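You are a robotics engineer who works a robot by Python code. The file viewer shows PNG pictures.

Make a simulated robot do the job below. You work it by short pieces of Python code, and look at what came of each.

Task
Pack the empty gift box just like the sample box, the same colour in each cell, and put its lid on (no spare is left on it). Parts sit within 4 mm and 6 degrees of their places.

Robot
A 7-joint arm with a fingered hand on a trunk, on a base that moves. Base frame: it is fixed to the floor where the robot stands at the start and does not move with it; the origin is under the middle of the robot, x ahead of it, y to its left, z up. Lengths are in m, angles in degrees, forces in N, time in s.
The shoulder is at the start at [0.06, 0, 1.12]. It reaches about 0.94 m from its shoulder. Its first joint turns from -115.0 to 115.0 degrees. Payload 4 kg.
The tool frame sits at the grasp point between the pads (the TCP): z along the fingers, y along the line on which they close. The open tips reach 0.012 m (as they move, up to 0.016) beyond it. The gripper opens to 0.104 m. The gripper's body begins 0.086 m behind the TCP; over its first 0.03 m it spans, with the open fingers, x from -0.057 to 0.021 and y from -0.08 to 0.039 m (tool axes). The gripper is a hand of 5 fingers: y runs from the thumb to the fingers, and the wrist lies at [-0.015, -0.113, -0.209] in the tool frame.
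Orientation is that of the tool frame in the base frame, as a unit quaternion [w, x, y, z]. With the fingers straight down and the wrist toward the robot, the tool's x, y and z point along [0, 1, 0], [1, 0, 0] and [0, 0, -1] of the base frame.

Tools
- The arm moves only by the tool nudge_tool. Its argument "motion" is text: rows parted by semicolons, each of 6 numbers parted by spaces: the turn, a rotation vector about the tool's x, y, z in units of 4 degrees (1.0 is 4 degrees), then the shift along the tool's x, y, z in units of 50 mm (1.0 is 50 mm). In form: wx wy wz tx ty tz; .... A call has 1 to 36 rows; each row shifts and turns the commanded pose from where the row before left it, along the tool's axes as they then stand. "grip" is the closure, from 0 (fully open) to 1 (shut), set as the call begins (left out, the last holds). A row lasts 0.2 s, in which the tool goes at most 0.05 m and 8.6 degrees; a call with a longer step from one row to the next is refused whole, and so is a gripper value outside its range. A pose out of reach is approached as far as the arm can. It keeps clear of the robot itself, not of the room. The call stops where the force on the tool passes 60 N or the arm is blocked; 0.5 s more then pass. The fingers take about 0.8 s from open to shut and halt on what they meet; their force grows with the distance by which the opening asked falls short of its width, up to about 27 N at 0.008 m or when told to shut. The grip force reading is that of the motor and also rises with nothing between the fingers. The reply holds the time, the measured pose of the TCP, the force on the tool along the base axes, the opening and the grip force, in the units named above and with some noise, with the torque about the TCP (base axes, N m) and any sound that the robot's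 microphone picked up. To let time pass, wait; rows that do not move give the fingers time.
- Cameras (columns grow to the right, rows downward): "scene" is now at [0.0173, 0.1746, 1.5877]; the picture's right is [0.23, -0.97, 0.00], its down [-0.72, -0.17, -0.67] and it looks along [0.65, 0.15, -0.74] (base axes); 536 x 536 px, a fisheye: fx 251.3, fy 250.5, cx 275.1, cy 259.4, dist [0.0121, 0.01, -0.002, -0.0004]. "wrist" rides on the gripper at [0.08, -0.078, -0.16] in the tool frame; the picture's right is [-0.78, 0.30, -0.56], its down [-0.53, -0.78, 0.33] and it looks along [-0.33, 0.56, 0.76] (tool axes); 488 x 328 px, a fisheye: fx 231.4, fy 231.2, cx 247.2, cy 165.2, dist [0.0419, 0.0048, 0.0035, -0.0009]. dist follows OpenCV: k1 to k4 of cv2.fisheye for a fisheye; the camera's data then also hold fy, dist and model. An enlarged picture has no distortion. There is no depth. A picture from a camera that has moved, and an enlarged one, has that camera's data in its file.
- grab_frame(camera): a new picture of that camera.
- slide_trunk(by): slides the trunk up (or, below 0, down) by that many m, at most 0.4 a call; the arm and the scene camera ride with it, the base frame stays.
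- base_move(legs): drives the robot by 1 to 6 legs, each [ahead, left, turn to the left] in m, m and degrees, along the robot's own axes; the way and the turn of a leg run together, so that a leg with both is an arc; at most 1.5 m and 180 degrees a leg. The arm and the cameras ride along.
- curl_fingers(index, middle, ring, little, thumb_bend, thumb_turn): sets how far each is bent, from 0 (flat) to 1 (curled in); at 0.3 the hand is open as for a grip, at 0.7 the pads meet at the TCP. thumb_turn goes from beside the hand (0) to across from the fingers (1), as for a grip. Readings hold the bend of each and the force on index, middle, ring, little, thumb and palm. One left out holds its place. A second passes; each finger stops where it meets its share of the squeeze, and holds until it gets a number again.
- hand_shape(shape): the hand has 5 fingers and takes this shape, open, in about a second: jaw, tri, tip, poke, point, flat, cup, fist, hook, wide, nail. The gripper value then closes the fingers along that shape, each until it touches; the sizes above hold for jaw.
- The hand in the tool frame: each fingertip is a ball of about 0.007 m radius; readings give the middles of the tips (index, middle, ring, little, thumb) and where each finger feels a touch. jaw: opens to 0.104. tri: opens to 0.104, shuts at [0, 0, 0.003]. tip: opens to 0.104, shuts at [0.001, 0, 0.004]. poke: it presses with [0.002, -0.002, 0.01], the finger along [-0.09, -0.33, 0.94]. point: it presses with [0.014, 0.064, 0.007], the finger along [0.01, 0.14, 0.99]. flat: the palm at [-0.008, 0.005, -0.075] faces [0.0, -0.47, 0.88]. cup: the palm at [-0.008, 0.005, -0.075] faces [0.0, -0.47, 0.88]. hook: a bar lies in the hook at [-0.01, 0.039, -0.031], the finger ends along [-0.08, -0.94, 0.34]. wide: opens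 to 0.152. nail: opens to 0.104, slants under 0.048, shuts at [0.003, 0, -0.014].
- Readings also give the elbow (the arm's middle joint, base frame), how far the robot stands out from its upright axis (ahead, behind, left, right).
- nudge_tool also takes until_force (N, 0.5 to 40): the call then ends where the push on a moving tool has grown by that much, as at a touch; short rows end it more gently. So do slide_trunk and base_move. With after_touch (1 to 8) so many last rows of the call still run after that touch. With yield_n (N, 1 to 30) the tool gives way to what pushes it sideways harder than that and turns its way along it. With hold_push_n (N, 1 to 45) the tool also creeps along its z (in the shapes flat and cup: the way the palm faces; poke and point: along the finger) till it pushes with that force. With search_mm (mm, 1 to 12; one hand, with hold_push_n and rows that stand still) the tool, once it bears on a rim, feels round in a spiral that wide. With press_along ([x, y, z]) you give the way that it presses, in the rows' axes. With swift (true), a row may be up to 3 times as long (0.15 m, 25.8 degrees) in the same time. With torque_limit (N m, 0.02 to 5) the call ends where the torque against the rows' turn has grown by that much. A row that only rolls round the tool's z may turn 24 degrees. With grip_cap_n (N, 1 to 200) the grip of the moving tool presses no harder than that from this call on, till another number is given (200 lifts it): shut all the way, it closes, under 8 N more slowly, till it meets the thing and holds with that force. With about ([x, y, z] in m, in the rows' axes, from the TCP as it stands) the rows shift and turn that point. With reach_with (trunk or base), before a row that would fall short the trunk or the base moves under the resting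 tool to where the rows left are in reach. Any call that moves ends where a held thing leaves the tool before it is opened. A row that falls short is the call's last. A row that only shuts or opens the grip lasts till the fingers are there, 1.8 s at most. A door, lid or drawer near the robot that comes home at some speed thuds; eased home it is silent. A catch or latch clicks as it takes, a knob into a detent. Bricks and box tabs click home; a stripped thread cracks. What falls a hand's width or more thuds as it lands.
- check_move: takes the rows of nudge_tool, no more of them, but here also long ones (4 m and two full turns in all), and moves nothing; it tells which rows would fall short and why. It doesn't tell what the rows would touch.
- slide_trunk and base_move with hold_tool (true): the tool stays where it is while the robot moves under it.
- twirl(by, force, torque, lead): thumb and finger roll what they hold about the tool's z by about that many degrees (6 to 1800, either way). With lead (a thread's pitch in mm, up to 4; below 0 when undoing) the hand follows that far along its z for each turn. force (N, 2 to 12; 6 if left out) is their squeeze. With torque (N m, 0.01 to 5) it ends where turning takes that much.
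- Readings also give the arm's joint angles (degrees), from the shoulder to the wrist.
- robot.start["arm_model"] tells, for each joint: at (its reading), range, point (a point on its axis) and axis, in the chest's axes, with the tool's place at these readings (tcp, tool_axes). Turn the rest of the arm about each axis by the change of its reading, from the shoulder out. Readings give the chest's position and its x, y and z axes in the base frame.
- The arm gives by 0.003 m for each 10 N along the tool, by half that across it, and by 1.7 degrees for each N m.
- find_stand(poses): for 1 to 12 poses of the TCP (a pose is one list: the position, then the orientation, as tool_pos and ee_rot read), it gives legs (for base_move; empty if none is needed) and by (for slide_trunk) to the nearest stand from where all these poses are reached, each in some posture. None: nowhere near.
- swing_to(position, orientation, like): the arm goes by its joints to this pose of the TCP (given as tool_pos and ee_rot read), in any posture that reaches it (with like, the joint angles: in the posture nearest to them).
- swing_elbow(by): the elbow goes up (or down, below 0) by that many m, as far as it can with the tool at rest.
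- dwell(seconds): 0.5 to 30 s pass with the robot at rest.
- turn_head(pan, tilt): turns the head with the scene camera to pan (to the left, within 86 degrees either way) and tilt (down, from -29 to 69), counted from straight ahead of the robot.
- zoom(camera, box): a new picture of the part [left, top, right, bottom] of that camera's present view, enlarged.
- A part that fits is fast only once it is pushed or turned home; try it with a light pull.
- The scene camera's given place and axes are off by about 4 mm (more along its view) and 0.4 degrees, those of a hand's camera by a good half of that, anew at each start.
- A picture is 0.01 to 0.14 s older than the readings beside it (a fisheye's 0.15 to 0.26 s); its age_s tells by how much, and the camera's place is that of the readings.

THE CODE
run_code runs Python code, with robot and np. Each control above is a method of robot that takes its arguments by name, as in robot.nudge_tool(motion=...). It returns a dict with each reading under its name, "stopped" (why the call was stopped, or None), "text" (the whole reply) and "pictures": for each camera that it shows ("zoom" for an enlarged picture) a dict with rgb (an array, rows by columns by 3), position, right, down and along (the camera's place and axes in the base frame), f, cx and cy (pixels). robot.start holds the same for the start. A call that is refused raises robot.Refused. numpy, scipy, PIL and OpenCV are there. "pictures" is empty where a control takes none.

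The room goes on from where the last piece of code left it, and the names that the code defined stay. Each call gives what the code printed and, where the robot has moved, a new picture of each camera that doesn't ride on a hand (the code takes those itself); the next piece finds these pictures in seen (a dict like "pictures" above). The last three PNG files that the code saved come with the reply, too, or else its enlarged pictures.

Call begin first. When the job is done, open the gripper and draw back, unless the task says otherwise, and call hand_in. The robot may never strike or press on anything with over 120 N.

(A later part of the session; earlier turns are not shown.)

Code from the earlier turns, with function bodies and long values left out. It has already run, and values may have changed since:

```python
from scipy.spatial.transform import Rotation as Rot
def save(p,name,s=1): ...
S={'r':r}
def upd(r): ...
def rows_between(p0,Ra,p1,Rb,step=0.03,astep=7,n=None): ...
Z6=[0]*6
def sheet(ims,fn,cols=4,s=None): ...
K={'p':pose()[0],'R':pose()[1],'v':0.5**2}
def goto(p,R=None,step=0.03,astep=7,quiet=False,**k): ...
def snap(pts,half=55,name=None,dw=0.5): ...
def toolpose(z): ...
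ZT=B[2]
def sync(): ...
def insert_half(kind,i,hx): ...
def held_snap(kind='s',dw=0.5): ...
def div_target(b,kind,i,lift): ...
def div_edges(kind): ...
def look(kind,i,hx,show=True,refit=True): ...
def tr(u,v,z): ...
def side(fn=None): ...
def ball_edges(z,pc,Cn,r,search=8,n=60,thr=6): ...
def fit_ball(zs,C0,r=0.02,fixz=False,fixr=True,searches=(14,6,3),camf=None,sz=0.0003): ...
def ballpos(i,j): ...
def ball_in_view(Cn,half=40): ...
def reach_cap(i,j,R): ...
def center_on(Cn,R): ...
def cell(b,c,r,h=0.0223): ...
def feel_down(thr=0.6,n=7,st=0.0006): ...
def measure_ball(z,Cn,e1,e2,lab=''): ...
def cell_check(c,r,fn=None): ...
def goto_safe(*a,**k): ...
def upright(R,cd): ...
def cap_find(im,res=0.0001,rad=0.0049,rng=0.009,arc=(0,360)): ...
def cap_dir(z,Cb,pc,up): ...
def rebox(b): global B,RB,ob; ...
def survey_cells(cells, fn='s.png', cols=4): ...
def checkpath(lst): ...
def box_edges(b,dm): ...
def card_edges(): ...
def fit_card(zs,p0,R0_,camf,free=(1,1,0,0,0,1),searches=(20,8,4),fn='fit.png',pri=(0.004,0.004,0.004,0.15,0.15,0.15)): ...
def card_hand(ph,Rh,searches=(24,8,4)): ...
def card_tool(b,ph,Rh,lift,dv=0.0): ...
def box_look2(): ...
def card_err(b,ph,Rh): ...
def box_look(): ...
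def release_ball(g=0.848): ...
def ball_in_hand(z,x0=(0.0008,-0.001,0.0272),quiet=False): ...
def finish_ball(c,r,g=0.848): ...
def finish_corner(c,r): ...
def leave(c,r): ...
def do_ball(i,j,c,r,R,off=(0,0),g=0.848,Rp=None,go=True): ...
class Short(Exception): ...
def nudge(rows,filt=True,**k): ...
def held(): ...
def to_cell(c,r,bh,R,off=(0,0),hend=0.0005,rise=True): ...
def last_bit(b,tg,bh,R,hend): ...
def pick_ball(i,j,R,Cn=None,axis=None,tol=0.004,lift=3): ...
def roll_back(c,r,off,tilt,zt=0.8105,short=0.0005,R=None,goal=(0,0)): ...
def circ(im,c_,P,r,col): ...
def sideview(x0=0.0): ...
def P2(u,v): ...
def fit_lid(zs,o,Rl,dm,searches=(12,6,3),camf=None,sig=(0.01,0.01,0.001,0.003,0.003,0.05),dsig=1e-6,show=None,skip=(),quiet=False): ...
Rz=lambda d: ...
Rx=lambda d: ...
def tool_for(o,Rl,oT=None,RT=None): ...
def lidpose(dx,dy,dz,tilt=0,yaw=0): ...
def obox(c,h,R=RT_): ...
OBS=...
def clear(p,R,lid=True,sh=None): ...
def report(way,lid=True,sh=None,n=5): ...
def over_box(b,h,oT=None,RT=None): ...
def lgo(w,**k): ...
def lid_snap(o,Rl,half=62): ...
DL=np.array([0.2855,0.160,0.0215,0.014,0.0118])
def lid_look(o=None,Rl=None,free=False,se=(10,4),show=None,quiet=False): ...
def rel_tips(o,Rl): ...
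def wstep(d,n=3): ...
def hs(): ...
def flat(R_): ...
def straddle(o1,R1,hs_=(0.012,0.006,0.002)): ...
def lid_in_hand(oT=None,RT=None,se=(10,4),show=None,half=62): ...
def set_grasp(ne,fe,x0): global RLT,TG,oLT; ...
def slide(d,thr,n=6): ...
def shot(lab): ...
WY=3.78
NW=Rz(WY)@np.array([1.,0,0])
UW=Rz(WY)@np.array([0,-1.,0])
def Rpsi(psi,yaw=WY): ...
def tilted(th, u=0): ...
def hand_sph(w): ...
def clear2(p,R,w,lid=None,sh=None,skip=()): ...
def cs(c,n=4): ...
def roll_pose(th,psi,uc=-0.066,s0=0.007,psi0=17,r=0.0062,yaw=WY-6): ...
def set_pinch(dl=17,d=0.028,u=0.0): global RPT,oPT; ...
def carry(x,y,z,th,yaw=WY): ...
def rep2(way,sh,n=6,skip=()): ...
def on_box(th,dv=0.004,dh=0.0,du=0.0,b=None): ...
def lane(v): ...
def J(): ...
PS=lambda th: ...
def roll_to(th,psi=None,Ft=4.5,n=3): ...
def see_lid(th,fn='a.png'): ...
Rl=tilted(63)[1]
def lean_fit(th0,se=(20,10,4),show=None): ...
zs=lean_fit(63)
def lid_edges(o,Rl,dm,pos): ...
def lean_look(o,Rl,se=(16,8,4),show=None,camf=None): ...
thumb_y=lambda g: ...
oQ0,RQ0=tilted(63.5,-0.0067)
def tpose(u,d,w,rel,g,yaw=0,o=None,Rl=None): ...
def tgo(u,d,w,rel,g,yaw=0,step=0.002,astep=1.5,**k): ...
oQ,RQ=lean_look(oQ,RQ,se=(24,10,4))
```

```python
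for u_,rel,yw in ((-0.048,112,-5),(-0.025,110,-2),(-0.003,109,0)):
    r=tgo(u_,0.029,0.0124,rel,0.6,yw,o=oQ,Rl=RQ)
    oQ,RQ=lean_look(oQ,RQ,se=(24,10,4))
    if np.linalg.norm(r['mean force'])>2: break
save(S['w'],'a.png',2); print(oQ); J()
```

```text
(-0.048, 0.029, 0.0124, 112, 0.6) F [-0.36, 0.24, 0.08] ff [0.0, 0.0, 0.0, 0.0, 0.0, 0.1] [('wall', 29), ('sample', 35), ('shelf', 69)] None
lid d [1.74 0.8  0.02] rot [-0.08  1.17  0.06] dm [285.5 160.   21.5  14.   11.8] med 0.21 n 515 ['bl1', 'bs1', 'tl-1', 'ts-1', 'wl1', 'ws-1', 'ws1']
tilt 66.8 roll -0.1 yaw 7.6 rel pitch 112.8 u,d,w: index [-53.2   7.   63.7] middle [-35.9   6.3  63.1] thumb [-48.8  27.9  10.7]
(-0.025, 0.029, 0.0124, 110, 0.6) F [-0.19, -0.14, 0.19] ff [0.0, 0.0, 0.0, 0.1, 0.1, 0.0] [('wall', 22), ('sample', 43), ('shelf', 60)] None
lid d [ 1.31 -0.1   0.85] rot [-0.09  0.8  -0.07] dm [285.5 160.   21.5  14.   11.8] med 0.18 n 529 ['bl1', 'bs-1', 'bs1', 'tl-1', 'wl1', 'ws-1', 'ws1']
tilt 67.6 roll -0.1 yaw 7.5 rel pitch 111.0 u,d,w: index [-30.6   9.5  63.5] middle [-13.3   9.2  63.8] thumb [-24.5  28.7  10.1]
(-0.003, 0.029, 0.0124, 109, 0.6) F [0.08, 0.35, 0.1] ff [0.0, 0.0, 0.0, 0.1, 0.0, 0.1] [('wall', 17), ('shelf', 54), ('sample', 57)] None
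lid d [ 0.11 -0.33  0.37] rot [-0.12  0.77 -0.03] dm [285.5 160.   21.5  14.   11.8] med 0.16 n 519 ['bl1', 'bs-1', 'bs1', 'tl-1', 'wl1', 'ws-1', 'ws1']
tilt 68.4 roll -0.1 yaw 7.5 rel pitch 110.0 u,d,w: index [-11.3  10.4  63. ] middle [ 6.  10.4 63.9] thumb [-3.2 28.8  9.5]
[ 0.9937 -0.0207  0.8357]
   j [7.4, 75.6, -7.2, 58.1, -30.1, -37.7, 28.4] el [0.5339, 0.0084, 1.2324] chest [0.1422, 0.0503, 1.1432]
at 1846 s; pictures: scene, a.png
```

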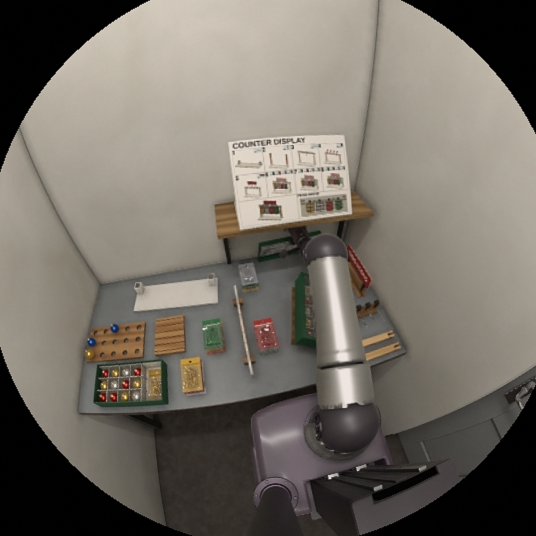

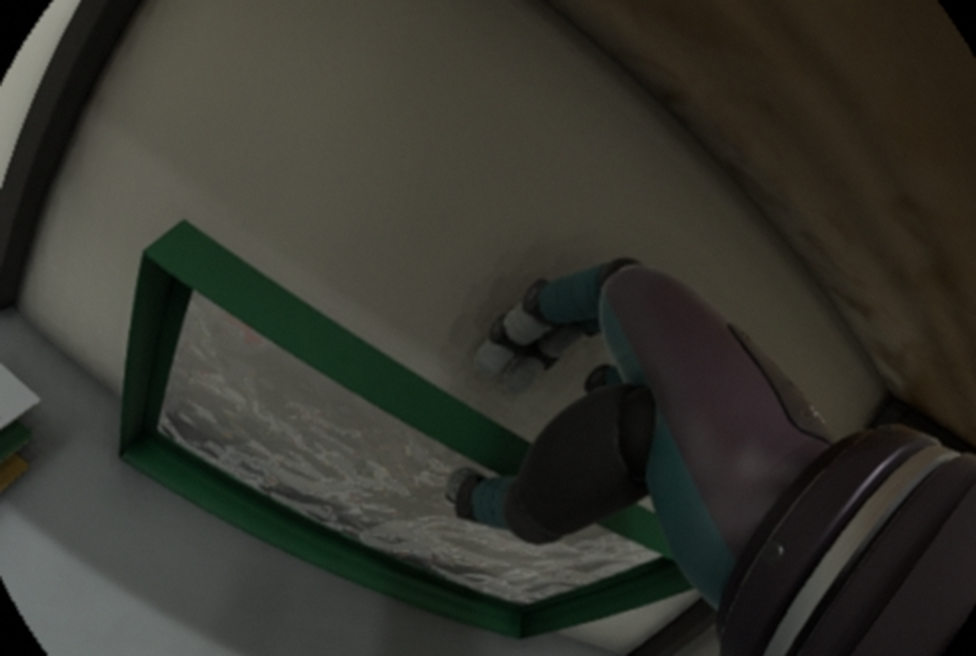

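```python
def retilt(o,Rl,dth):
    Pb=o+Rl@np.array([0,DL[1]/2,0]); R2_=Rl@Rx(-dth); return Pb-R2_@np.array([0,DL[1]/2,0]),R2_
oR,RR=retilt(oQ,RQ,-3.0)
for w_,g_ in ((0.0095,0.6),(0.0105,0.69),(0.0115,0.78),(0.0125,0.87)):
    r=tgo(-0.001,0.029,w_,109,g_,0,o=oR,Rl=RR)
oQ,RQ=lean_look(oR,RR,se=(24,10,4)); hs(); save(S['w'],'a.png',2)
```

```text
(-0.001, 0.029, 0.0095, 109, 0.6) F [0.29, 0.28, 0.23] ff [0.0, 0.1, 0.0, 0.0, 0.1, 0.0] [('wall', 27), ('sample', 48), ('shelf', 63)] None
(-0.001, 0.029, 0.0105, 109, 0.69) F [-0.16, -0.09, -0.05] ff [0.0, 0.0, 0.1, 0.1, 0.0, 0.0] [('wall', 33), ('sample', 46), ('shelf', 66)] None
(-0.001, 0.029, 0.0115, 109, 0.78) F [0.03, 0.08, 0.11] ff [0.0, 0.1, 0.1, 0.0, 0.0, 0.0] [('wall', 39), ('sample', 44), ('shelf', 69)] None
(-0.001, 0.029, 0.0125, 109, 0.87) F [-0.13, 0.3, -0.08] ff [0.0, 0.1, 0.0, 0.1, 0.0, 0.1] [('sample', 41), ('wall', 44), ('shelf', 72)] None
lid d [1.48 0.3  0.28] rot [-0.15  1.07  0.08] dm [285.5 160.   21.5  14.   11.8] med 0.18 n 485 ['bl1', 'bs-1', 'bs1', 'tl-1', 'wl1', 'ws-1', 'ws1']
tilt 66.5 roll -0.1 yaw 7.6 rel pitch 109.8 u,d,w: index [-9.6 20.7 40.2] middle [ 7.8 19.6 38.8] thumb [-0.7 28.9 11.5]
bend [0.64, 0.65, 0.95, 0.96, 0.65, 1.0] ff [0.1, 0.1, 0.1, 0.0, 0.0, 0.1] F [-0.17, -0.01, 0.18] gf 0.1
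  tips [[0.0087, 0.0147, 0.0046], [-0.0087, 0.0138, 0.0032], [-0.0253, -0.0069, -0.0552], [-0.0371, -0.0086, -0.0617], [-0.0002, -0.015, 0.0027]]
  touch None
at 1852 s; pictures: scene, a.png
```

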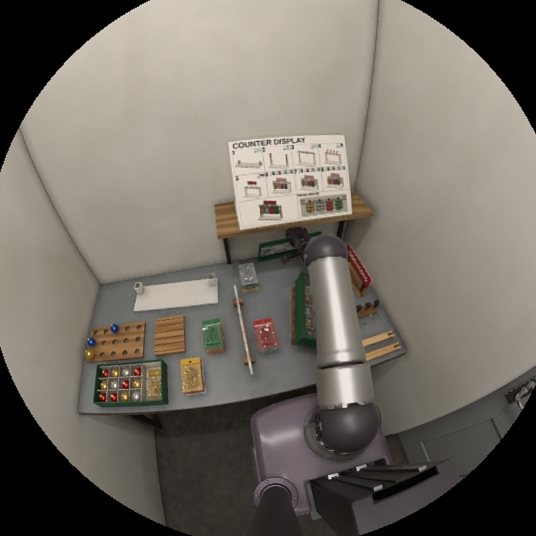

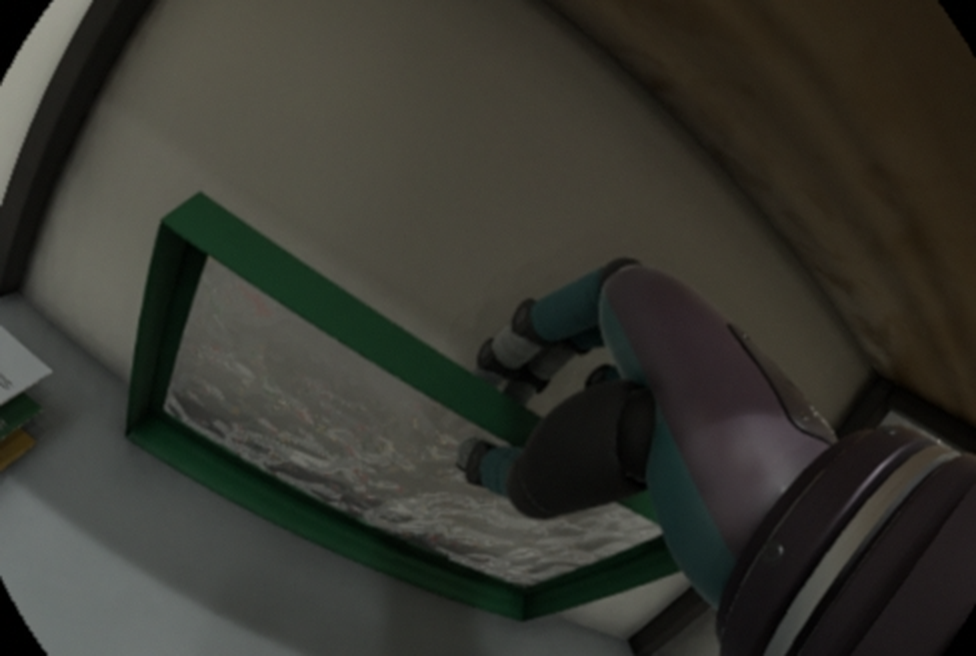

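```python
r=nudge([[0,0,0,0,-0.002/0.05,0]]*2+[Z6]*5,filt=False,grip=1.0,grip_cap_n=6); S['g']=1.0; hs()
r=nudge([Z6]*5,filt=False,grip=1.0,grip_cap_n=16); hs()
oQ,RQ=lean_look(oQ,RQ,se=(24,10,4)); hs(); save(S['w'],'a.png',2)
```

```text
bend [0.7, 0.7, 1.0, 1.0, 0.71, 1.0] ff [2.0, 3.0, 0.0, 0.0, 5.3, 0.0] F [0.01, -0.02, 0.51] gf 6.0
  tips [[0.0084, 0.0061, 0.004], [-0.009, 0.0059, 0.0032], [-0.0248, -0.0076, -0.0634], [-0.0356, -0.0071, -0.0689], [-0.0007, -0.0076, 0.0036]]
  touch [[0.009, 0.0009, 0.002], [-0.0083, 0.001, 0.0007], None, None, [0.0004, -0.0027, 0.0048]]
bend [0.7, 0.7, 1.0, 1.0, 0.71, 1.0] ff [6.7, 7.9, 0.2, 0.0, 14.9, 0.0] F [-0.12, -0.11, 0.17] gf 15.6
  tips [[0.0073, 0.0062, 0.0041], [-0.009, 0.0059, 0.0032], [-0.0251, -0.0054, -0.0649], [-0.0373, -0.0056, -0.0711], [-0.001, -0.0069, 0.0025]]
  touch [[0.0086, 0.001, 0.0021], [-0.0088, 0.0022, 0.0017], None, None, [-0.0013, -0.0013, 0.0043]]
lid d [0.36 0.72 1.82] rot [ 0.41  0.98 -0.08] dm [285.5 160.   21.5  14.   11.8] med 0.19 n 468 ['bl1', 'bs-1', 'bs1', 'tl-1', 'wl1', 'ws-1', 'ws1']
tilt 67.4 roll -0.6 yaw 7.5 rel pitch 110.8 u,d,w: index [-8.9 25.5 27. ] middle [ 7.4 24.6 26.4] thumb [-0.5 28.6 14.2]
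bend [0.7, 0.7, 1.0, 1.0, 0.71, 1.0] ff [6.7, 8.0, 0.0, 0.0, 14.9, 0.0] F [0.01, -0.27, -0.05] gf 16.1
  tips [[0.0073, 0.0062, 0.0041], [-0.009, 0.0059, 0.0032], [-0.0251, -0.0054, -0.0649], [-0.0373, -0.0056, -0.0711], [-0.001, -0.0069, 0.0025]]
  touch [[0.0082, 0.0006, 0.0023], [-0.0088, 0.0024, 0.0024], None, None, [-0.0005, -0.0011, 0.0039]]
at 1855 s; pictures: scene, a.png
```

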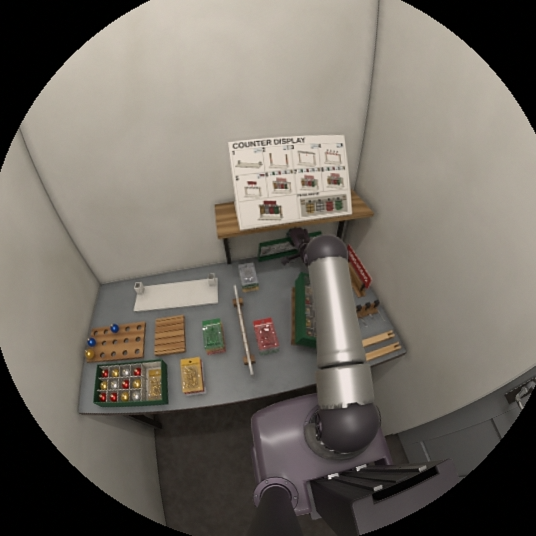

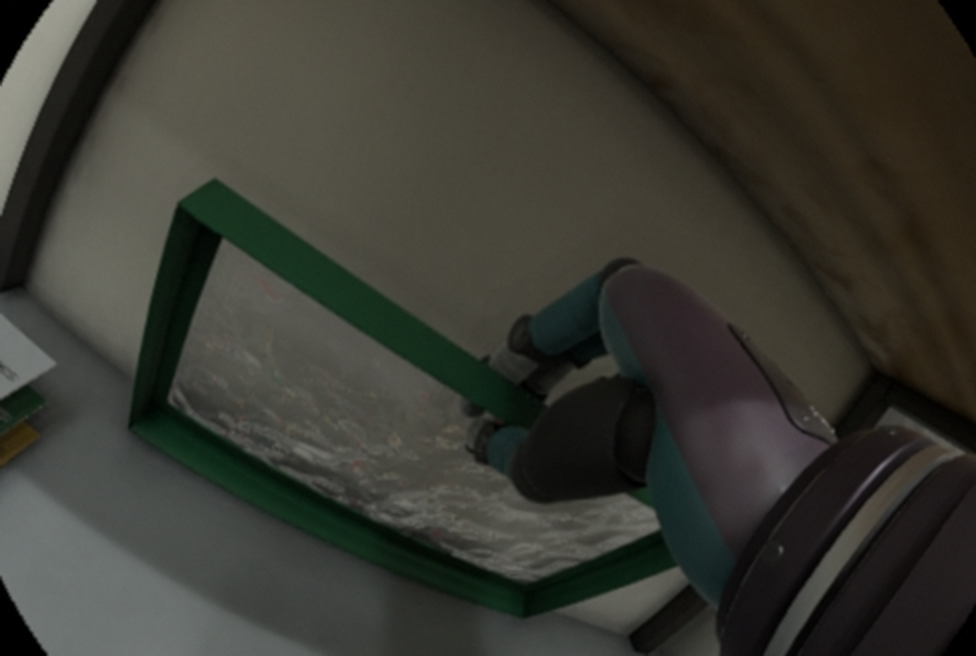

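```python
import inspect
oQ,RQ=lean_look(oQ,RQ,se=(8,4))
oPT=K['R'].T@(oQ-K['p']); RPT=K['R'].T@RQ
print(oPT,RPT); hs()
F0=np.array(S['r']['mean force']); print(NW,UW)
r=goto(K['p']-NW*0.004+[0,0,0.008],step=0.001,quiet=True); r=nudge([Z6]*4); hs()
o1,R1=lean_look(K['p']+K['R']@oPT,K['R']@RPT,se=(16,8,4),show='l.png')
print(K['R'].T@(o1-K['p']),K['R'].T@R1)
print('low corners z',[(o1+R1@np.array([s*DL[0]/2,DL[1]/2,0]))[2]-ZT for s in(1,-1)])
```

```text
lid d [-0.02 -0.06 -0.03] rot [-0.   -0.02  0.02] dm [285.5 160.   21.5  14.   11.8] med 0.18 n 459 ['bl1', 'bs-1', 'bs1', 'tl-1', 'wl1', 'ws-1', 'ws1']
tilt 67.4 roll -0.6 yaw 7.5 rel pitch 110.8 u,d,w: index [-8.9 25.6 27. ] middle [ 7.4 24.7 26.4] thumb [-0.6 28.6 14.2]
[-0.001  -0.0384  0.0455] [[-0.9999  0.0109 -0.002 ]
 [-0.0057 -0.3549  0.9349]
 [ 0.0094  0.9349  0.3549]]
bend [0.7, 0.7, 1.0, 1.0, 0.71, 1.0] ff [6.8, 7.8, 0.1, 0.0, 14.9, 0.1] F [0.27, 0.23, -0.4] gf 16.6
  tips [[0.0073, 0.0062, 0.0041], [-0.009, 0.0059, 0.0032], [-0.0251, -0.0054, -0.0649], [-0.0373, -0.0056, -0.0711], [-0.001, -0.0069, 0.0025]]
  touch [[0.0071, 0.0017, 0.0025], [-0.0089, 0.002, 0.0023], None, None, [-0.0014, -0.0014, 0.0045]]
[0.9978 0.0659 0.    ] [ 0.0659 -0.9978  0.    ]
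bend [0.7, 0.71, 1.0, 1.0, 0.71, 1.0] ff [6.3, 9.3, 0.1, 0.0, 15.9, 0.0] F [-0.32, -0.04, -0.38] gf 15.6
  tips [[0.0097, 0.0065, 0.0042], [-0.0092, 0.0045, 0.0028], [-0.0251, -0.0054, -0.0649], [-0.0373, -0.0056, -0.0711], [-0.0001, -0.0067, 0.0031]]
  touch [[0.0094, 0.0021, 0.0017], [-0.0097, 0.0007, 0.0009], None, None, [0.0001, -0.0016, 0.0046]]
lid d [-0.98  1.04 -0.8 ] rot [ 1.53  0.34 -1.92] dm [285.5 160.   21.5  14.   11.8] med 0.17 n 469 ['bl1', 'bs-1', 'bs1', 'tl-1', 'wl1', 'ws-1', 'ws1']
tilt 67.6 roll -2.1 yaw 5.5 rel pitch 110.8 u,d,w: index [-11.1  25.7  27.1] middle [ 7.9 24.7 25.6] thumb [-0.7 29.2 14.8]
[ 0.001  -0.0386  0.0453] [[-0.9988  0.0221 -0.0436]
 [-0.0486 -0.3551  0.9336]
 [ 0.0052  0.9346  0.3558]]
low corners z [np.float64(0.0026345217491858808), np.float64(0.013280896433753853)]
at 1859 s; pictures: scene
```

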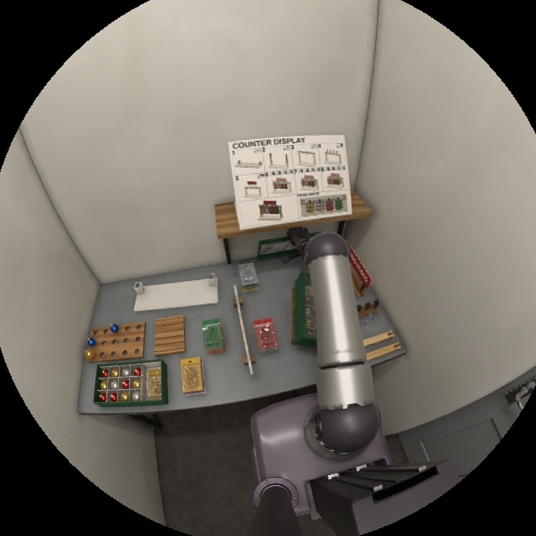

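```python
def inhand(se=(10,5,3),show=None):
    global oPT,RPT
    o1,R1=lean_look(K['p']+K['R']@oPT,K['R']@RPT,se=se,show=show)
    a,b=K['R'].T@(o1-K['p']),K['R'].T@R1
    print('  in-hand change mm',((a-oPT)*1000).round(1),'deg',np.degrees(Rot.from_matrix(RPT.T@b).as_rotvec()).round(2),'ff',S['r']['finger forces'],'F',S['r'].get('mean force'))
    oPT,RPT=a,b; return o1,R1
oPT=K['R'].T@(o1-K['p']); RPT=K['R'].T@R1
r=goto(K['p']-NW*0.006+[0,0,0.008],step=0.001,quiet=True); r=nudge([Z6]*4)
o1,R1=inhand(); hs()
upd(robot.dwell(seconds=4)); o1,R1=inhand(show='l.png'); hs()
save(S['w'],'w.png',2)
```

```text
lid d [ 0.21 -1.04  0.35] rot [-0.02 -0.06 -0.05] dm [285.5 160.   21.5  14.   11.8] med 0.19 n 472 ['bl1', 'bs-1', 'bs1', 'tl-1', 'wl1', 'ws-1', 'ws1']
tilt 67.5 roll -2.1 yaw 5.5 rel pitch 110.8 u,d,w: index [-11.1  25.8  27.2] middle [ 7.8 24.7 25.7] thumb [-0.7 29.2 14.9]
  in-hand change mm [-0. -0. -0.] deg [ 0.03  0.03 -0.  ] ff [6.4, 9.3, 0.1, 0.0, 15.9, 0.0] F [-0.22, -0.03, -0.5]
bend [0.7, 0.71, 1.0, 1.0, 0.71, 1.0] ff [6.4, 9.3, 0.1, 0.0, 15.9, 0.0] F [-0.22, -0.03, -0.5] gf 15.9
  tips [[0.0097, 0.0065, 0.0042], [-0.0092, 0.0045, 0.0028], [-0.0251, -0.0054, -0.0649], [-0.0373, -0.0056, -0.0711], [-0.0001, -0.0067, 0.0031]]
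  touch [[0.0085, 0.0026, 0.0017], [-0.0094, 0.0002, -0.0005], None, None, [-0.0004, -0.0018, 0.0038]]
lid d [-0.3  -1.46 -0.15] rot [-0.48  0.11 -0.08] dm [285.5 160.   21.5  14.   11.8] med 0.17 n 469 ['bl1', 'bs-1', 'bs1', 'tl-1', 'wl1', 'ws-1', 'ws1']
tilt 67.7 roll -1.6 yaw 5.4 rel pitch 111.0 u,d,w: index [-12.1  25.7  27.5] middle [ 9.2 25.6 27.4] thumb [-1.6 28.8 15.4]
  in-hand change mm [-1.4 -0.5 -0.2] deg [-0.15 -0.1  -0.47] ff [7.6, 9.5, 0.1, 0.0, 17.3, 0.1] F [-0.31, -0.03, -0.41]
bend [0.7, 0.71, 1.0, 1.0, 0.7, 1.0] ff [7.6, 9.5, 0.1, 0.0, 17.3, 0.1] F [-0.31, -0.03, -0.41] gf 15.8
  tips [[0.0097, 0.0065, 0.0042], [-0.0115, 0.0055, 0.0041], [-0.0251, -0.0054, -0.0649], [-0.0373, -0.0056, -0.0711], [-0.0002, -0.0064, 0.0028]]
  touch [[0.0086, 0.0007, 0.0022], [-0.0112, 0.001, 0.0007], None, None, [-0.001, -0.0022, 0.0043]]
at 1867 s; pictures: scene, w.png
```

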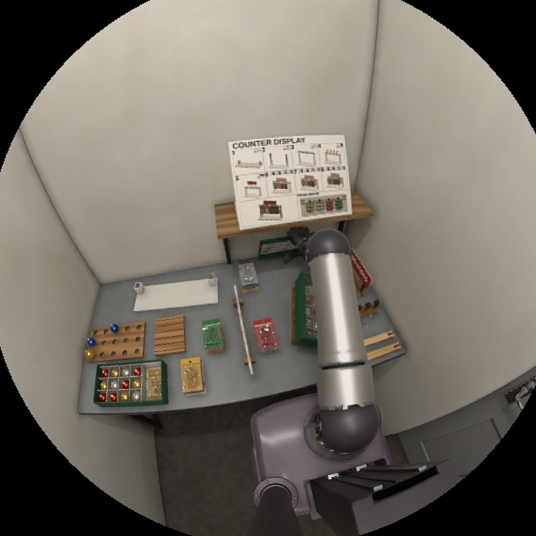

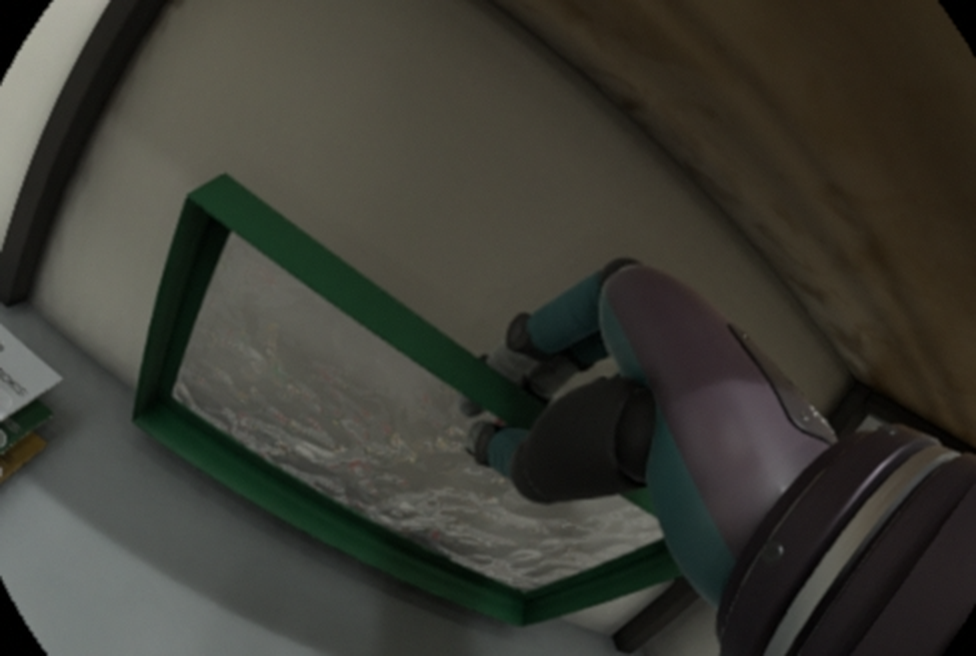

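```python
for i in range(3):
    upd(robot.dwell(seconds=2)); r=S['r']; print(np.array(r['fingertips'])[[0,1,4]].round(4).tolist(),r['finger forces'],r['gripper_width'])
o1,R1=inhand()
```

```text
[[0.0077, 0.0053, 0.0043], [-0.0115, 0.0055, 0.0041], [-0.0002, -0.0064, 0.0028]] [7.4, 9.7, 0.0, 0.1, 17.4, 0.1] 0.0
[[0.0077, 0.0053, 0.0043], [-0.0115, 0.0055, 0.0041], [-0.0002, -0.0064, 0.0028]] [7.4, 9.6, 0.0, 0.1, 17.3, 0.0] 0.0
[[0.0077, 0.0053, 0.0043], [-0.0115, 0.0055, 0.0041], [-0.0002, -0.0064, 0.0028]] [7.4, 9.6, 0.0, 0.0, 17.3, 0.1] 0.0
lid d [ 0.05 -0.02 -0.05] rot [ 0.12 -0.01 -0.28] dm [285.5 160.   21.5  14.   11.8] med 0.18 n 470 ['bl1', 'bs-1', 'bs1', 'tl-1', 'wl1', 'ws-1', 'ws1']
tilt 67.7 roll -1.8 yaw 5.1 rel pitch 110.9 u,d,w: index [-10.2  26.1  26.5] middle [ 9.  25.6 27.5] thumb [-1.7 28.8 15.4]
  in-hand change mm [-0.  -0.   0.1] deg [ 0.03  0.31 -0.  ] ff [7.4, 9.6, 0.0, 0.1, 17.3, 0.0] F [-0.05, -0.22, -0.05]
at 1874 s; pictures: scene, 3496_zoom.png, 3497_zoom.png, 3498_zoom.png
```

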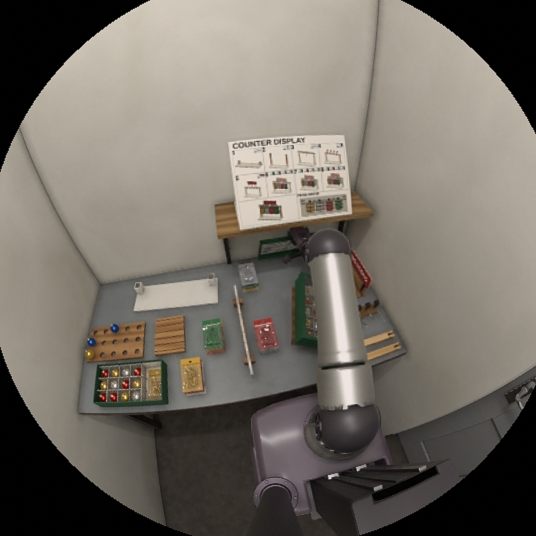

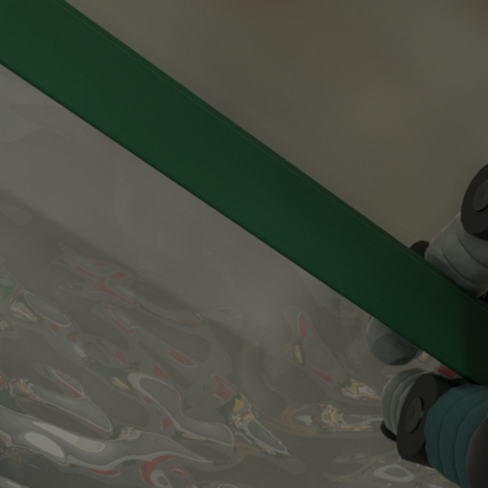

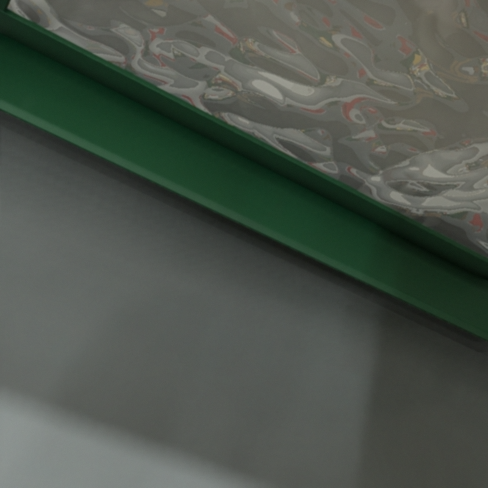

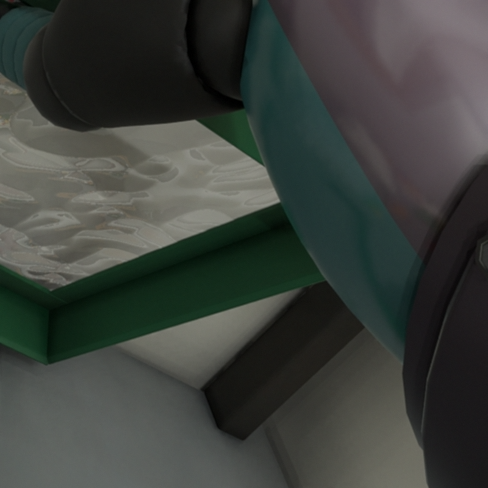

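```python
def lidR(th,yaw): return Rz(yaw)@np.array([[0,1,0],[-1,0,0],[0,0,1.]])@Rx(-th)
print(lidR(67.7,5.1).round(3),R1.round(3))
def carry(x,y,z,th,yaw=WY):
    R=lidR(th,yaw)@RPT.T; p=np.array([x,y,z]); return p,R,(p+R@oPT,R@RPT)
print(K['p'])
lane=lambda y:0.861-0.066*y
way=[(*K['p'],67.7),(0.96,-0.026,0.918,60),(0.93,-0.028,0.935,52),(0.895,-0.028,0.96,47),(lane(-0.028),-0.028,0.977,45),(lane(0.08),0.08,0.977,45),(lane(0.19),0.19,0.977,45),(0.72,0.25,0.99,45),(0.55,0.45,1.02,45)]
rep2(way,None)
print(list(OBS))
```

```text
[[ 0.089  0.378  0.922]
 [-0.996  0.034  0.082]
 [ 0.    -0.925  0.379]] [[ 0.089  0.376  0.922]
 [-0.996  0.062  0.071]
 [-0.031 -0.925  0.38 ]]
[ 0.9774 -0.0233  0.9113]
(0.96, -0.026, 0.918, 60) reach 0.58 j6 -54 [('table', 16), ('wall', 23), ('silver', 27), ('sample', 31), ('shelf', 61)]
(0.93, -0.028, 0.935, 52) reach 0.57 j6 -68 [('sample', 17), ('wall', 24), ('silver', 27), ('table', 29), ('shelf', 53)]
(0.895, -0.028, 0.96, 47) reach 0.54 j6 -78 [('sample', 17), ('silver', 25), ('shelf', 35), ('wall', 39), ('poster', 48)]
(0.862848, -0.028, 0.977, 45) reach 0.51 j6 -84 [('sample', 20), ('silver', 28), ('shelf', 35), ('poster', 47), ('wall', 65)]
(0.85572, 0.08, 0.977, 45) reach 0.48 j6 -86 [('sample', 20), ('silver', 35), ('shelf', 36), ('poster', 47), ('bracket', 58)]
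(0.84846, 0.19, 0.977, 45) reach 0.46 j6 -85 [('silver', 35), ('shelf', 36), ('bracket', 39), ('socket', 42), ('poster', 47)]
(0.72, 0.25, 0.99, 45) reach 0.46 j6 -99 [('silver', 35), ('shelf', 36), ('bracket', 38), ('socket', 42), ('poster', 47)]
(0.55, 0.45, 1.02, 45) reach 0.41 j6 -97 [('silver', 52), ('rail', 62), ('red', 80), ('socket', 90), ('stand', 99)]
['shelf', 'poster', 'bracket', 'leg', 'wall', 'sample', 'stand', 'silver', 'rail', 'socket', 'red', 'sign', 'table']
at 1874 s; pictures: none, as the robot has not moved
```

```python
def mc(x,y,z,th,yaw=WY):
    p,R,l=carry(x,y,z,th,yaw); o,L,j6=clear2(p,R,0.005,l); return o,L,j6
for y in(-0.028,):
  for x in(0.96,0.945,0.93,0.91,0.89,0.875,0.86,0.845):
    best=None
    for z in np.arange(0.91,1.0,0.003):
        for th in np.arange(38,68,1.5):
            o,L,j6=mc(x,y,z,th); m=min(o.values())
            if best is None or m>best[0]: best=(m,z,th,cs(o,4),j6)
    print(x,y,np.round(best[:3],3),best[3],round(best[4]))
best=[]
for x in np.arange(0.83,0.9,0.005):
    for z in np.arange(0.96,1.0,0.003):
        for th in np.arange(42,60,1.5):
            m=min(min(mc(x-0.066*y,y,z,th)[0].values()) for y in(-0.028,0.04,0.1,0.15,0.19))
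            best.append((m,x,z,th))
best.sort(reverse=True); print(np.round(best[:6],3))
```

```text
0.96 -0.028 [ 0.032  0.943 63.5  ] [('wall', 32), ('silver', 32), ('shelf', 35), ('poster', 46)] -48
0.945 -0.028 [ 0.032  0.949 57.5  ] [('silver', 32), ('shelf', 34), ('wall', 35), ('poster', 45)] -58
0.93 -0.028 [ 0.033  0.955 51.5  ] [('sample', 33), ('shelf', 33), ('silver', 34), ('wall', 38)] -67
0.91 -0.028 [ 0.029  0.961 50.   ] [('silver', 28), ('shelf', 29), ('sample', 32), ('poster', 40)] -72
0.89 -0.028 [ 0.029  0.967 48.5  ] [('shelf', 29), ('silver', 30), ('sample', 31), ('poster', 42)] -76
0.875 -0.028 [ 0.032  0.973 48.5  ] [('shelf', 32), ('silver', 34), ('sample', 36), ('poster', 45)] -78
0.86 -0.028 [ 0.036  0.976 48.5  ] [('shelf', 36), ('silver', 36), ('sample', 39), ('poster', 48)] -80
0.845 -0.028 [ 0.037  0.979 48.5  ] [('shelf', 36), ('silver', 38), ('sample', 41), ('poster', 49)] -81
[[ 0.039  0.83   0.984 48.   ]
 [ 0.038  0.83   0.984 46.5  ]
 [ 0.038  0.83   0.987 46.5  ]
 [ 0.037  0.835  0.984 46.5  ]
 [ 0.037  0.83   0.984 49.5  ]
 [ 0.037  0.83   0.987 48.   ]]
at 1874 s; pictures: none, as the robot has not moved
```

```python
lane=lambda y:0.842-0.066*y
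way=[(*K['p'],67.7),(0.96,-0.026,0.94,63),(0.93,-0.028,0.954,52.5),(0.89,-0.028,0.967,49),(lane(-0.028),-0.028,0.981,48),(lane(0.08),0.08,0.982,48),(lane(0.19),0.19,0.982,48),(0.72,0.25,1.0,48),(0.55,0.45,1.02,48)]
rep2(way,None)
checkpath([carry(*w)[:2] for w in way[1:]])
for w in way[1:3]:
    p,R,l=carry(*w); r=goto(p,R,step=0.004,astep=1.2); r=nudge([Z6]*2); o1,R1=inhand()
save(S['w'],'w.png',2)
```

```text
(0.96, -0.026, 0.94, 63) reach 0.58 j6 -49 [('table', 16), ('wall', 23), ('silver', 27), ('shelf', 39), ('sample', 50)]
(0.93, -0.028, 0.954, 52.5) reach 0.56 j6 -66 [('silver', 30), ('wall', 31), ('shelf', 33), ('sample', 36), ('poster', 44)]
(0.89, -0.028, 0.967, 49) reach 0.54 j6 -75 [('shelf', 27), ('silver', 27), ('sample', 33), ('poster', 39), ('wall', 40)]
(0.8438479999999999, -0.028, 0.981, 48) reach 0.50 j6 -82 [('shelf', 28), ('silver', 30), ('sample', 33), ('poster', 41), ('wall', 74)]
(0.83672, 0.08, 0.982, 48) reach 0.45 j6 -84 [('shelf', 34), ('silver', 35), ('sample', 36), ('poster', 47), ('bracket', 59)]
(0.82946, 0.19, 0.982, 48) reach 0.44 j6 -83 [('shelf', 34), ('silver', 36), ('socket', 41), ('bracket', 41), ('poster', 47)]
(0.72, 0.25, 1.0, 48) reach 0.44 j6 -94 [('shelf', 34), ('silver', 36), ('socket', 41), ('bracket', 41), ('poster', 47)]
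(0.55, 0.45, 1.02, 48) reach 0.40 j6 -93 [('silver', 60), ('rail', 68), ('red', 78), ('socket', 97), ('stand', 101)]
14 every row is in reach
fingertips at the last pose, as now bent (base frame): [[0.553, 0.459, 1.024], [0.554, 0.44, 1.024], [0.49, 0.421, 1.047], [0.485, 0.408, 1.049], [0.547, 0.449, 1.013]]
t1876 p [ 0.9595 -0.0261  0.9397] yaw 8.3 z [ 0.739  0.054 -0.671] F [0.2, -0.4, 0.1] T [-0.01, -0.01, -0.01] w 0.0 gf 16.0 ff [5.6, 10.7, 0.0, 0.0, 17.2, 0.1] stop None
lid d [-0.53 -0.82 -0.36] rot [-1.76 -0.14  2.  ] dm [285.5 160.   21.5  14.   11.8] med 0.2 n 474 ['bl1', 'bs-1', 'bs1', 'tl-1', 'wl1', 'ws-1', 'ws1']
tilt 63.0 roll 1.8 yaw 5.8 rel pitch 110.9 u,d,w: index [-9.4 25.7 27. ] middle [ 4.6 25.2 26.1] thumb [ 0.  28.6 15.6]
  in-hand change mm [-0.6 -0.6  0. ] deg [ 0.08 -2.42 -0.73] ff [6.1, 10.4, 0.0, 0.1, 16.8, 0.0] F [-0.03, 0.11, 0.01]
t1880 p [ 0.9288 -0.027   0.9544] yaw 4.1 z [ 0.849  0.061 -0.525] F [-0.7, 0.3, -0.7] T [0.01, 0.02, 0.0] w 0.0 gf 16.5 ff [6.2, 9.8, 0.0, 0.0, 16.6, 0.0] stop None
lid d [0.56 3.04 1.1 ] rot [ 1.96  0.09 -1.28] dm [285.5 160.   21.5  14.   11.8] med 0.17 n 453 ['bl1', 'bs-1', 'bs1', 'tl-1', 'wl1', 'ws-1', 'ws1']
tilt 52.5 roll -2.0 yaw 2.5 rel pitch 110.9 u,d,w: index [-10.2  25.1  26.1] middle [ 6.6 24.5 25.7] thumb [-0.5 28.3 14.6]
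  in-hand change mm [1.6 0.8 0.1] deg [-0.06  2.14  0.61] ff [6.2, 9.9, 0.0, 0.0, 16.6, 0.1] F [-0.04, 0.21, -0.59]
at 1881 s; pictures: scene, w.png
```

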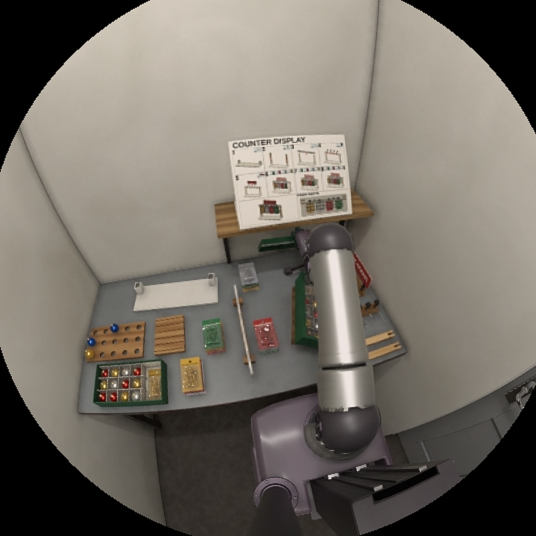

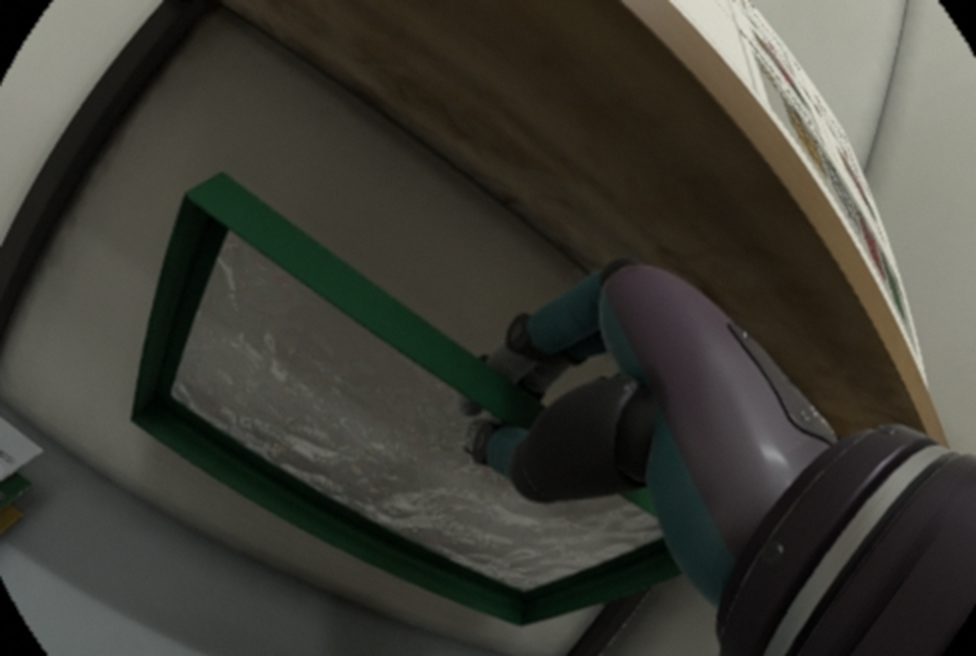

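```python
for w in way[3:7]:
    p,R,l=carry(*w); r=goto(p,R,step=0.006,astep=1.2); 
    if r['stopped']: break
    r=nudge([Z6]*2); o1,R1=inhand()
save(S['w'],'w.png',2)
```

```text
t1883 p [ 0.8886 -0.0281  0.9666] yaw 8.4 z [ 0.878  0.057 -0.475] F [0.6, 0.7, -0.1] T [0.03, 0.0, 0.0] w 0.0 gf 15.8 ff [6.1, 9.8, 0.1, 0.0, 16.4, 0.0] stop None
lid d [-0.55  0.54 -0.47] rot [ 0.29  0.12 -0.35] dm [285.5 160.   21.5  14.   11.8] med 0.13 n 455 ['bl1', 'bs-1', 'bs1', 'tl-1', 'wl1', 'ws-1', 'ws1']
tilt 49.2 roll -0.3 yaw 3.3 rel pitch 110.9 u,d,w: index [-10.1  25.2  26.1] middle [ 6.6 24.5 25.8] thumb [-0.4 28.4 14.7]
  in-hand change mm [ 0.2  0.  -0.1] deg [0.02 0.2  0.08] ff [6.0, 9.7, 0.0, 0.0, 16.4, 0.1] F [-0.06, -0.23, -0.1]
t1886 p [ 0.8443 -0.0283  0.9823] yaw 9.9 z [ 0.888  0.061 -0.455] F [0.5, -0.2, 0.6] T [-0.01, 0.04, 0.01] w 0.0 gf 15.8 ff [6.4, 9.7, 0.0, 0.0, 16.5, 0.0] stop None
lid d [1.1  0.62 1.6 ] rot [ 0.85 -0.06 -1.08] dm [285.5 160.   21.5  14.   11.8] med 0.17 n 460 ['bl1', 'bs-1', 'bs1', 'tl-1', 'wl1', 'ws-1', 'ws1']
tilt 47.9 roll -0.8 yaw 2.7 rel pitch 110.7 u,d,w: index [-10.3  25.2  25.9] middle [ 7.  24.5 26.3] thumb [-0.3 28.4 14.7]
  in-hand change mm [0.4 0.1 0.1] deg [ 0.13  1.37 -0.08] ff [6.6, 9.6, 0.0, 0.1, 16.8, 0.0] F [-0.21, 0.01, -0.24]
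t1891 p [0.835  0.0786 0.9798] yaw 13.4 z [ 0.887  0.072 -0.455] F [-0.4, 0.4, -0.2] T [0.02, 0.0, -0.04] w 0.0 gf 16.0 ff [6.6, 9.8, 0.0, 0.0, 17.0, 0.1] stop None
lid d [-0.19 -1.77 -1.84] rot [-0.79 -0.18  0.37] dm [285.5 160.   21.5  14.   11.8] med 0.15 n 471 ['bl1', 'bs-1', 'bs1', 'tl-1', 'wl1', 'ws-1', 'ws1']
tilt 47.8 roll 0.9 yaw 4.2 rel pitch 110.7 u,d,w: index [-10.7  25.2  26. ] middle [ 6.6 24.6 26.2] thumb [-0.9 28.5 14.7]
  in-hand change mm [-0.9 -0.  -0. ] deg [ 0.01 -0.54 -0.28] ff [6.6, 9.7, 0.0, 0.0, 17.0, 0.0] F [0.0, -0.38, -0.23]
t1896 p [0.8287 0.191  0.9817] yaw 11.5 z [ 0.884  0.076 -0.461] F [0.3, -0.4, -1.2] T [-0.01, 0.0, -0.01] w 0.0 gf 16.3 ff [6.6, 11.1, 0.0, 0.1, 18.2, 0.1] stop None
lid d [ 0.34  1.28 -0.07] rot [0.34 0.13 0.5 ] dm [285.5 160.   21.5  14.   11.8] med 0.21 n 447 ['bl1', 'bs-1', 'bs1', 'tl-1', 'wl1', 'ws-1', 'ws1']
tilt 48.2 roll -0.3 yaw 4.4 rel pitch 110.7 u,d,w: index [-9.9 25.1 25.9] middle [ 6.5 23.7 26. ] thumb [-0.  28.3 14.6]
  in-hand change mm [1.3 0.1 0.2] deg [0.05 0.02 0.56] ff [5.6, 11.3, 0.1, 0.0, 17.6, 0.1] F [-0.13, -0.07, -0.17]
at 1897 s; pictures: scene, w.png
```

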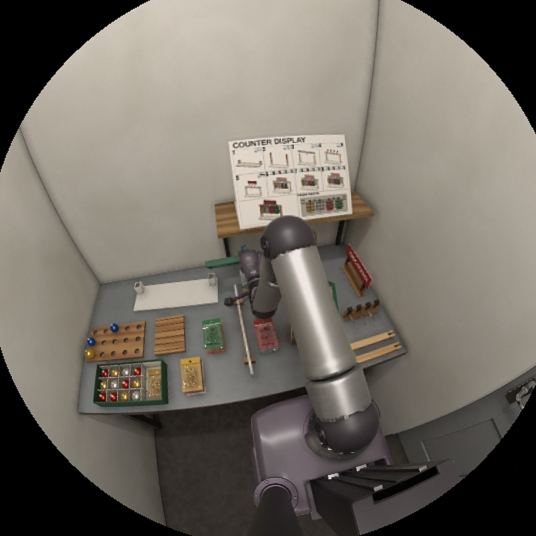

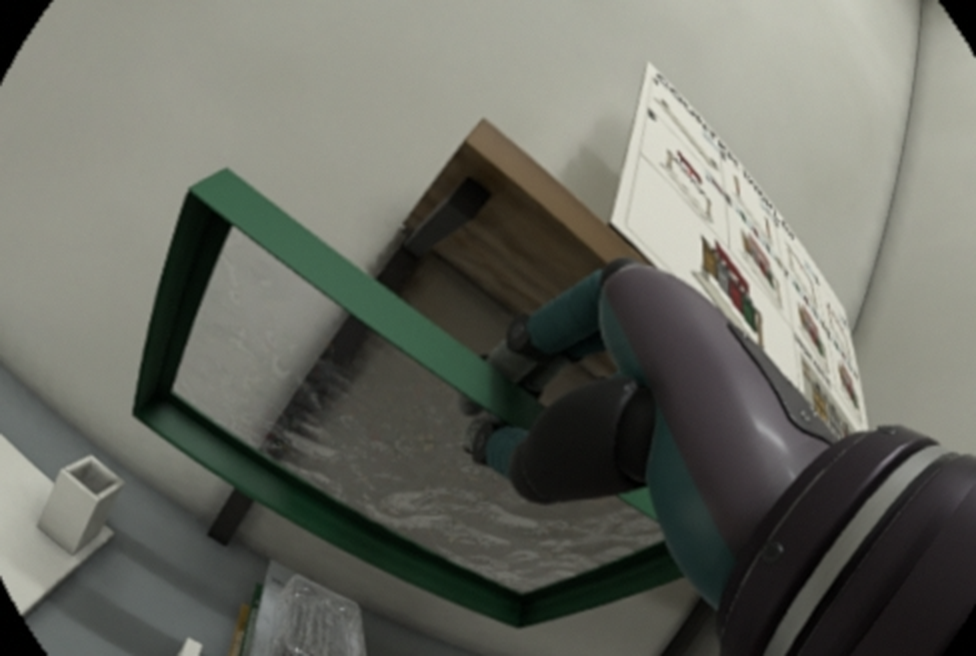

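```python
for w in way[7:9]:
    p,R,l=carry(*w); r=goto(p,R,step=0.008,astep=1.2); 
    if r['stopped']: break
    r=nudge([Z6]*2); o1,R1=inhand()
print(J(),S['r']['elbow'],S['r']['chest position'],S['r'].get('base'))
print([k for k in S['r'].keys()])
save(S['w'],'w.png',2)
```

```text
t1901 p [0.7199 0.2507 0.9988] yaw 11.4 z [ 0.886  0.065 -0.458] F [0.0, 0.2, -0.1] T [0.03, 0.03, 0.02] w 0.0 gf 16.3 ff [6.3, 9.5, 0.1, 0.1, 16.4, 0.0] stop None
lid d [ 1.08  0.85 -1.57] rot [ 0.77  0.14 -0.49] dm [285.5 160.   21.5  14.   11.8] med 0.22 n 450 ['bl1', 'bs-1', 'bs1', 'tl-1', 'wl1', 'ws-1', 'ws1']
tilt 48.1 roll -0.8 yaw 3.3 rel pitch 110.7 u,d,w: index [-10.2  25.   25.7] middle [ 7.8 24.6 26.9] thumb [-0.2 28.2 14.5]
  in-hand change mm [ 0.2 -0.   0.1] deg [-0.06  0.88  0.12] ff [6.2, 9.5, 0.0, 0.0, 16.5, 0.1] F [0.03, -0.33, -0.48]
t1909 p [0.5475 0.4518 1.0195] yaw 13.8 z [ 0.886  0.059 -0.46 ] F [-0.1, -1.0, -0.4] T [-0.01, 0.02, -0.02] w 0.0 gf 15.8 ff [5.9, 9.3, 0.0, 0.0, 15.9, 0.0] stop None
lid d [-0.49 -0.3  -0.24] rot [-0.86 -0.12 -0.09] dm [285.5 160.   21.5  14.   11.8] med 0.14 n 483 ['bl1', 'bs-1', 'bs1', 'tl-1', 'wl1', 'ws-1', 'ws1']
tilt 48.0 roll 1.0 yaw 3.5 rel pitch 110.6 u,d,w: index [-10.7  25.   26.1] middle [ 7.4 24.8 27.2] thumb [-0.8 28.2 14.8]
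  in-hand change mm [-1.1 -0.3 -0.1] deg [ 0.1  -0.56 -0.44] ff [5.9, 9.2, 0.0, 0.0, 15.9, 0.0] F [-0.02, -0.32, -0.48]
   j [-58.8, 54.8, 15.5, 110.7, 55.9, -102.3, -24.0] el [0.3472, 0.2938, 1.3492] chest [0.1395, 0.0528, 1.1438]
None [0.3472, 0.2938, 1.3492] [0.1395, 0.0528, 1.1438] None
['stopped', 'text', 'time', 'tool_pos', 'ee_rot', 'wrist_force', 'mean force', 'torque', 'gripper_width', 'gripper_force', 'shape', 'bend', 'finger forces', 'fingertips', 'touch', 'joint angles', 'elbow', 'trunk travel left (down, up)', 'robot x, y, heading', 'stands out', 'chest position', 'chest axes', 'head pan, tilt', 'pictures']
at 1910 s; pictures: scene, w.png
```

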